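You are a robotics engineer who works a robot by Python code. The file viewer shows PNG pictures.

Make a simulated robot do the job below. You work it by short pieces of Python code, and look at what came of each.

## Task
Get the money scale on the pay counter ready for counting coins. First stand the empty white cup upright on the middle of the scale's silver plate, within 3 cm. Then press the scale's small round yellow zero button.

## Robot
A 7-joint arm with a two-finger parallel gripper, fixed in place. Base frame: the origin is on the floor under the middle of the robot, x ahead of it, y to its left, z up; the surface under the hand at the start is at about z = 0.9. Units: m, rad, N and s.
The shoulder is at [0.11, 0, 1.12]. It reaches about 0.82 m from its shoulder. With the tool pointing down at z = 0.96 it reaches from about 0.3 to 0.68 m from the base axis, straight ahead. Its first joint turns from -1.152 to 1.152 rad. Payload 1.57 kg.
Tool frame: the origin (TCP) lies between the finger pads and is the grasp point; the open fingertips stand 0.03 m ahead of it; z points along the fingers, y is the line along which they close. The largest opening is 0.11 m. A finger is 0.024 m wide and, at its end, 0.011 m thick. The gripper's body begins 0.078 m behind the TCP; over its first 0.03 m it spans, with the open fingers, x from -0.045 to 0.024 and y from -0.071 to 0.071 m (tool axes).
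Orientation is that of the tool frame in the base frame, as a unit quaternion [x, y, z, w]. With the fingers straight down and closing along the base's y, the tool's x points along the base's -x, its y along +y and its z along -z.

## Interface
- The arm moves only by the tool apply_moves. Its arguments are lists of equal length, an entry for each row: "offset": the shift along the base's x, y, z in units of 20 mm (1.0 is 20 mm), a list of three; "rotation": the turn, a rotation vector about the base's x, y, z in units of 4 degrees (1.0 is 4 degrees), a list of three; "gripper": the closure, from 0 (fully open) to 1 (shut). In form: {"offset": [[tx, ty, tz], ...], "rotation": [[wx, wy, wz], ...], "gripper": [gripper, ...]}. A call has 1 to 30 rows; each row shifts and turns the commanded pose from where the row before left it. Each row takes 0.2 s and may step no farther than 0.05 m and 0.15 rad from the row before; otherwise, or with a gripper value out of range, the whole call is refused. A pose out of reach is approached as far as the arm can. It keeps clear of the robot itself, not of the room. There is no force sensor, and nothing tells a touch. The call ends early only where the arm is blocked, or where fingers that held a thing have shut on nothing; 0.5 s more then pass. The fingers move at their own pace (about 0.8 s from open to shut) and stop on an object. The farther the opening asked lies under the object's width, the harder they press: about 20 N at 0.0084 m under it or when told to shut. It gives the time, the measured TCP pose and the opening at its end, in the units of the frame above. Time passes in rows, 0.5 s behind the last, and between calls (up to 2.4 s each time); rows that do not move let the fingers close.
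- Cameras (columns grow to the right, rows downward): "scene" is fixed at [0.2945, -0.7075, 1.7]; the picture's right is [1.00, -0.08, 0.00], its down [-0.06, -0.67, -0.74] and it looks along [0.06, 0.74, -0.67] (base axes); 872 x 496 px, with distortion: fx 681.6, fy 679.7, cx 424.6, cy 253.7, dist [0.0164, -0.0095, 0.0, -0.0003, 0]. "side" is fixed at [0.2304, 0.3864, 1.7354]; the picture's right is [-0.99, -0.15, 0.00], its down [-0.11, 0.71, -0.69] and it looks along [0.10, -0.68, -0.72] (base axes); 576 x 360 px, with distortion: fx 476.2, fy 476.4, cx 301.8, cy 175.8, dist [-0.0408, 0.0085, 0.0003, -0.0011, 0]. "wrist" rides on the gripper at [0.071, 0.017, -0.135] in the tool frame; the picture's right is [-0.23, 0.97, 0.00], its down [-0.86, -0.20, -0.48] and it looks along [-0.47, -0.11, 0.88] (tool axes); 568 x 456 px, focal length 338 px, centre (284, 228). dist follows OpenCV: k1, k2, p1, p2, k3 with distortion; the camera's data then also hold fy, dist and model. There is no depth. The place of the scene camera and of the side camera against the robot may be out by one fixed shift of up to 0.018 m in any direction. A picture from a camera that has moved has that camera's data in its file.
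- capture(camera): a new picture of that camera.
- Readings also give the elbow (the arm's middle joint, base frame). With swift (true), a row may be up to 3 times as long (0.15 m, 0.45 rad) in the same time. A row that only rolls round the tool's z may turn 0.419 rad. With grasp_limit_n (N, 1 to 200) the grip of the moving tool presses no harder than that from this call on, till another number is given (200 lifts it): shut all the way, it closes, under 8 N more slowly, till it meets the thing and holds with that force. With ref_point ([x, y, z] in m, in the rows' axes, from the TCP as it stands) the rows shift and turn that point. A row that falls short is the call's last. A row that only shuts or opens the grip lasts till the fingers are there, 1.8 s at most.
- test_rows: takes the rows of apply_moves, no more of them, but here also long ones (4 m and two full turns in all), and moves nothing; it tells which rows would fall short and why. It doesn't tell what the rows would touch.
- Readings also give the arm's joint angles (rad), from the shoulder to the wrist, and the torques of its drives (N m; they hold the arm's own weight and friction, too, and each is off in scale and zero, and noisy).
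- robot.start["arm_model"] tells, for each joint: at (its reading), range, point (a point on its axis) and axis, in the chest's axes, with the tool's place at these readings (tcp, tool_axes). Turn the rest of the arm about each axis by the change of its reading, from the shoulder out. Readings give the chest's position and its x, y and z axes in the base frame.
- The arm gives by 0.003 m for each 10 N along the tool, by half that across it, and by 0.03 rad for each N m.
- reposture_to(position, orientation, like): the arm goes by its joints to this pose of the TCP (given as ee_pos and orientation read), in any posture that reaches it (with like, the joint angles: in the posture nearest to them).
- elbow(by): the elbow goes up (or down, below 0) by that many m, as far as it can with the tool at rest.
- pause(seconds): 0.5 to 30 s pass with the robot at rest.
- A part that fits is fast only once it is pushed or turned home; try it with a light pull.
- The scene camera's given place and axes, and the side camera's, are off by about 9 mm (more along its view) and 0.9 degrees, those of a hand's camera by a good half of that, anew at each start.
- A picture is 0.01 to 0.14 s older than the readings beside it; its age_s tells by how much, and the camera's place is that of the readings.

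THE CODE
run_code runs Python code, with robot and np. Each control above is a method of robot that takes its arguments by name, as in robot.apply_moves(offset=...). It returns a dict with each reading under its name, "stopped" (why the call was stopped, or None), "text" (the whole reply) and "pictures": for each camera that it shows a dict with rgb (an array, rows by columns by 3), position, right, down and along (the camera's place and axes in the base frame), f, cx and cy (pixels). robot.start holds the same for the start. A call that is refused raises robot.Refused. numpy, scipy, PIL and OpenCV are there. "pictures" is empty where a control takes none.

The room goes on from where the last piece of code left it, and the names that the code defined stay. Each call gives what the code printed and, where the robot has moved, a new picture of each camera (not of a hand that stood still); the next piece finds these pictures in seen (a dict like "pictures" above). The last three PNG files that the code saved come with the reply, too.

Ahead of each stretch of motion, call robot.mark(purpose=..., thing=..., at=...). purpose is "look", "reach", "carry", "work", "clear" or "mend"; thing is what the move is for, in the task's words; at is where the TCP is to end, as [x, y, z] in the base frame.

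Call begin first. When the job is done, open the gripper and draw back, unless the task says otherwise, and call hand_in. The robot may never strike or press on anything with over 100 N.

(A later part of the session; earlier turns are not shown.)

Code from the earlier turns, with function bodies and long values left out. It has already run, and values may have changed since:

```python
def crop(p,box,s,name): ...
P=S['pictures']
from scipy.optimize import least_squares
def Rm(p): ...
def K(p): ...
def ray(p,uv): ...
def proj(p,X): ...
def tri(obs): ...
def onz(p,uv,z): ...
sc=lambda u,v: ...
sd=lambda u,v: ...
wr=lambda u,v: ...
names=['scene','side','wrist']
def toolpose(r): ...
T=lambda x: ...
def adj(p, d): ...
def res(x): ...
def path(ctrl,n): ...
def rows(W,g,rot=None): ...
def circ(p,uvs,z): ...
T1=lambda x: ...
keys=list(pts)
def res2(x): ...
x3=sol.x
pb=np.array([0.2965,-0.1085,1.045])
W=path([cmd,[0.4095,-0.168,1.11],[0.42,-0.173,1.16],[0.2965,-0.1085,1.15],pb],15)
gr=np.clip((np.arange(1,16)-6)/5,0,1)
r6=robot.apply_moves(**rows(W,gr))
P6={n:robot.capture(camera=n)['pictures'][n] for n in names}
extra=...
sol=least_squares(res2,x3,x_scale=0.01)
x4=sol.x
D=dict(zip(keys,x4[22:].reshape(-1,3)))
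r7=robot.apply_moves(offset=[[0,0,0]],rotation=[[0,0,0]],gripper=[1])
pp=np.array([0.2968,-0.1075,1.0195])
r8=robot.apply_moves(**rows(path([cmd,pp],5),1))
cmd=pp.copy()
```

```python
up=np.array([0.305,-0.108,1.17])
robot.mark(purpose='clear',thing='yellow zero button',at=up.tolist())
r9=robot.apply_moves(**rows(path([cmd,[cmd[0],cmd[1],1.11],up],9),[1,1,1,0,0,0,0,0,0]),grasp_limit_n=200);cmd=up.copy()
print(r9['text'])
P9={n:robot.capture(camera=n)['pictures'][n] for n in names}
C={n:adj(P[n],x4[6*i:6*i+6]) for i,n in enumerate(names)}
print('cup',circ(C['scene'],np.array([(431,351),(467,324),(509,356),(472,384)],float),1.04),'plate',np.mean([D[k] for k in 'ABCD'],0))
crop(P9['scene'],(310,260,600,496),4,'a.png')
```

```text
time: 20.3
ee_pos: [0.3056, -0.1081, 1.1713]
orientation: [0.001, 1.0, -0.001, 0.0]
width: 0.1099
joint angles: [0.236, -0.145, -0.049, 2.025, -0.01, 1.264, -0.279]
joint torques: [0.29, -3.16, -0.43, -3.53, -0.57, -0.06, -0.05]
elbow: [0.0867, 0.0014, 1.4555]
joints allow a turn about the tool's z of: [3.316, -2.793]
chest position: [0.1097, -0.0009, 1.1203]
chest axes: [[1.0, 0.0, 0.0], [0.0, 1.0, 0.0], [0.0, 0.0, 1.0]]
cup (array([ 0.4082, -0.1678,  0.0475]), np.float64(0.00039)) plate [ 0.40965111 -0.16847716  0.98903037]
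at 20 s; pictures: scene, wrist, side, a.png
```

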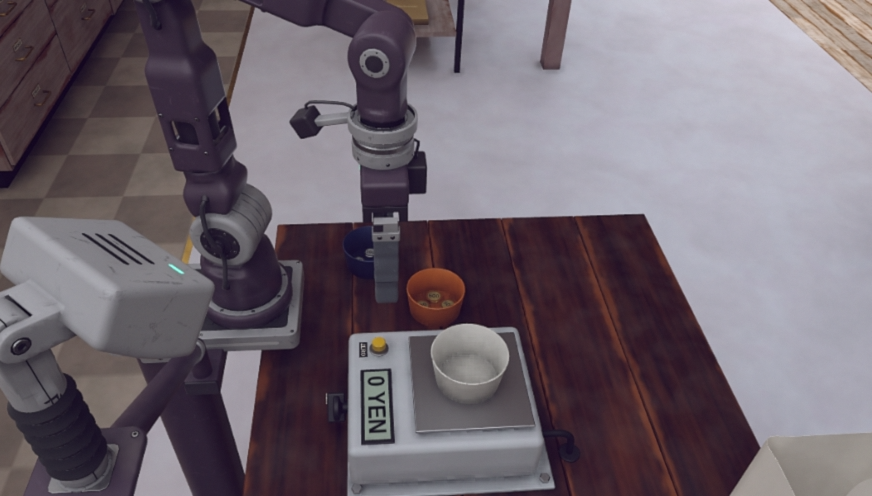

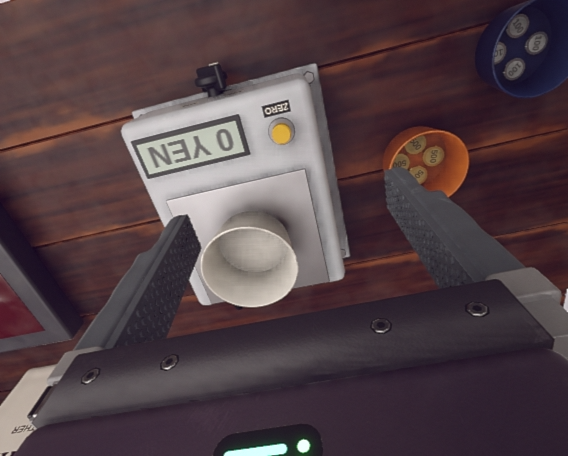

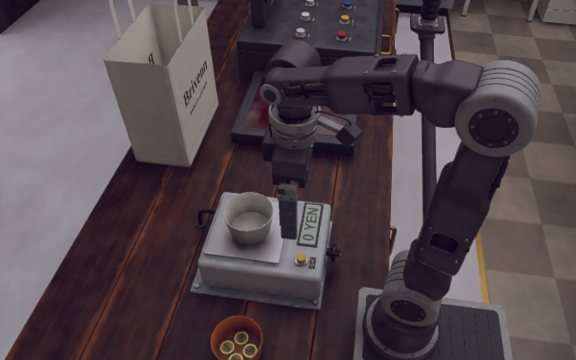

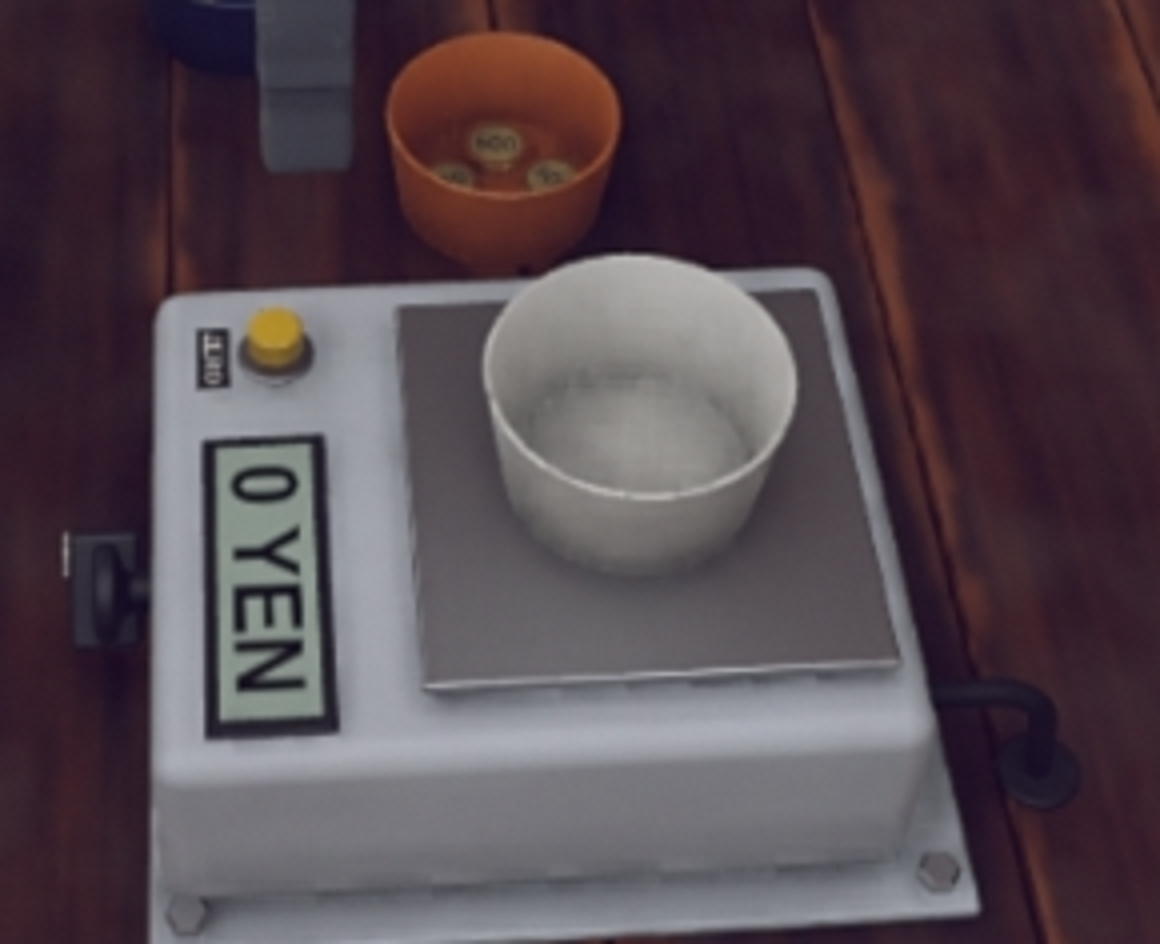

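Request:
hand_in()

```text
Handed in.
```

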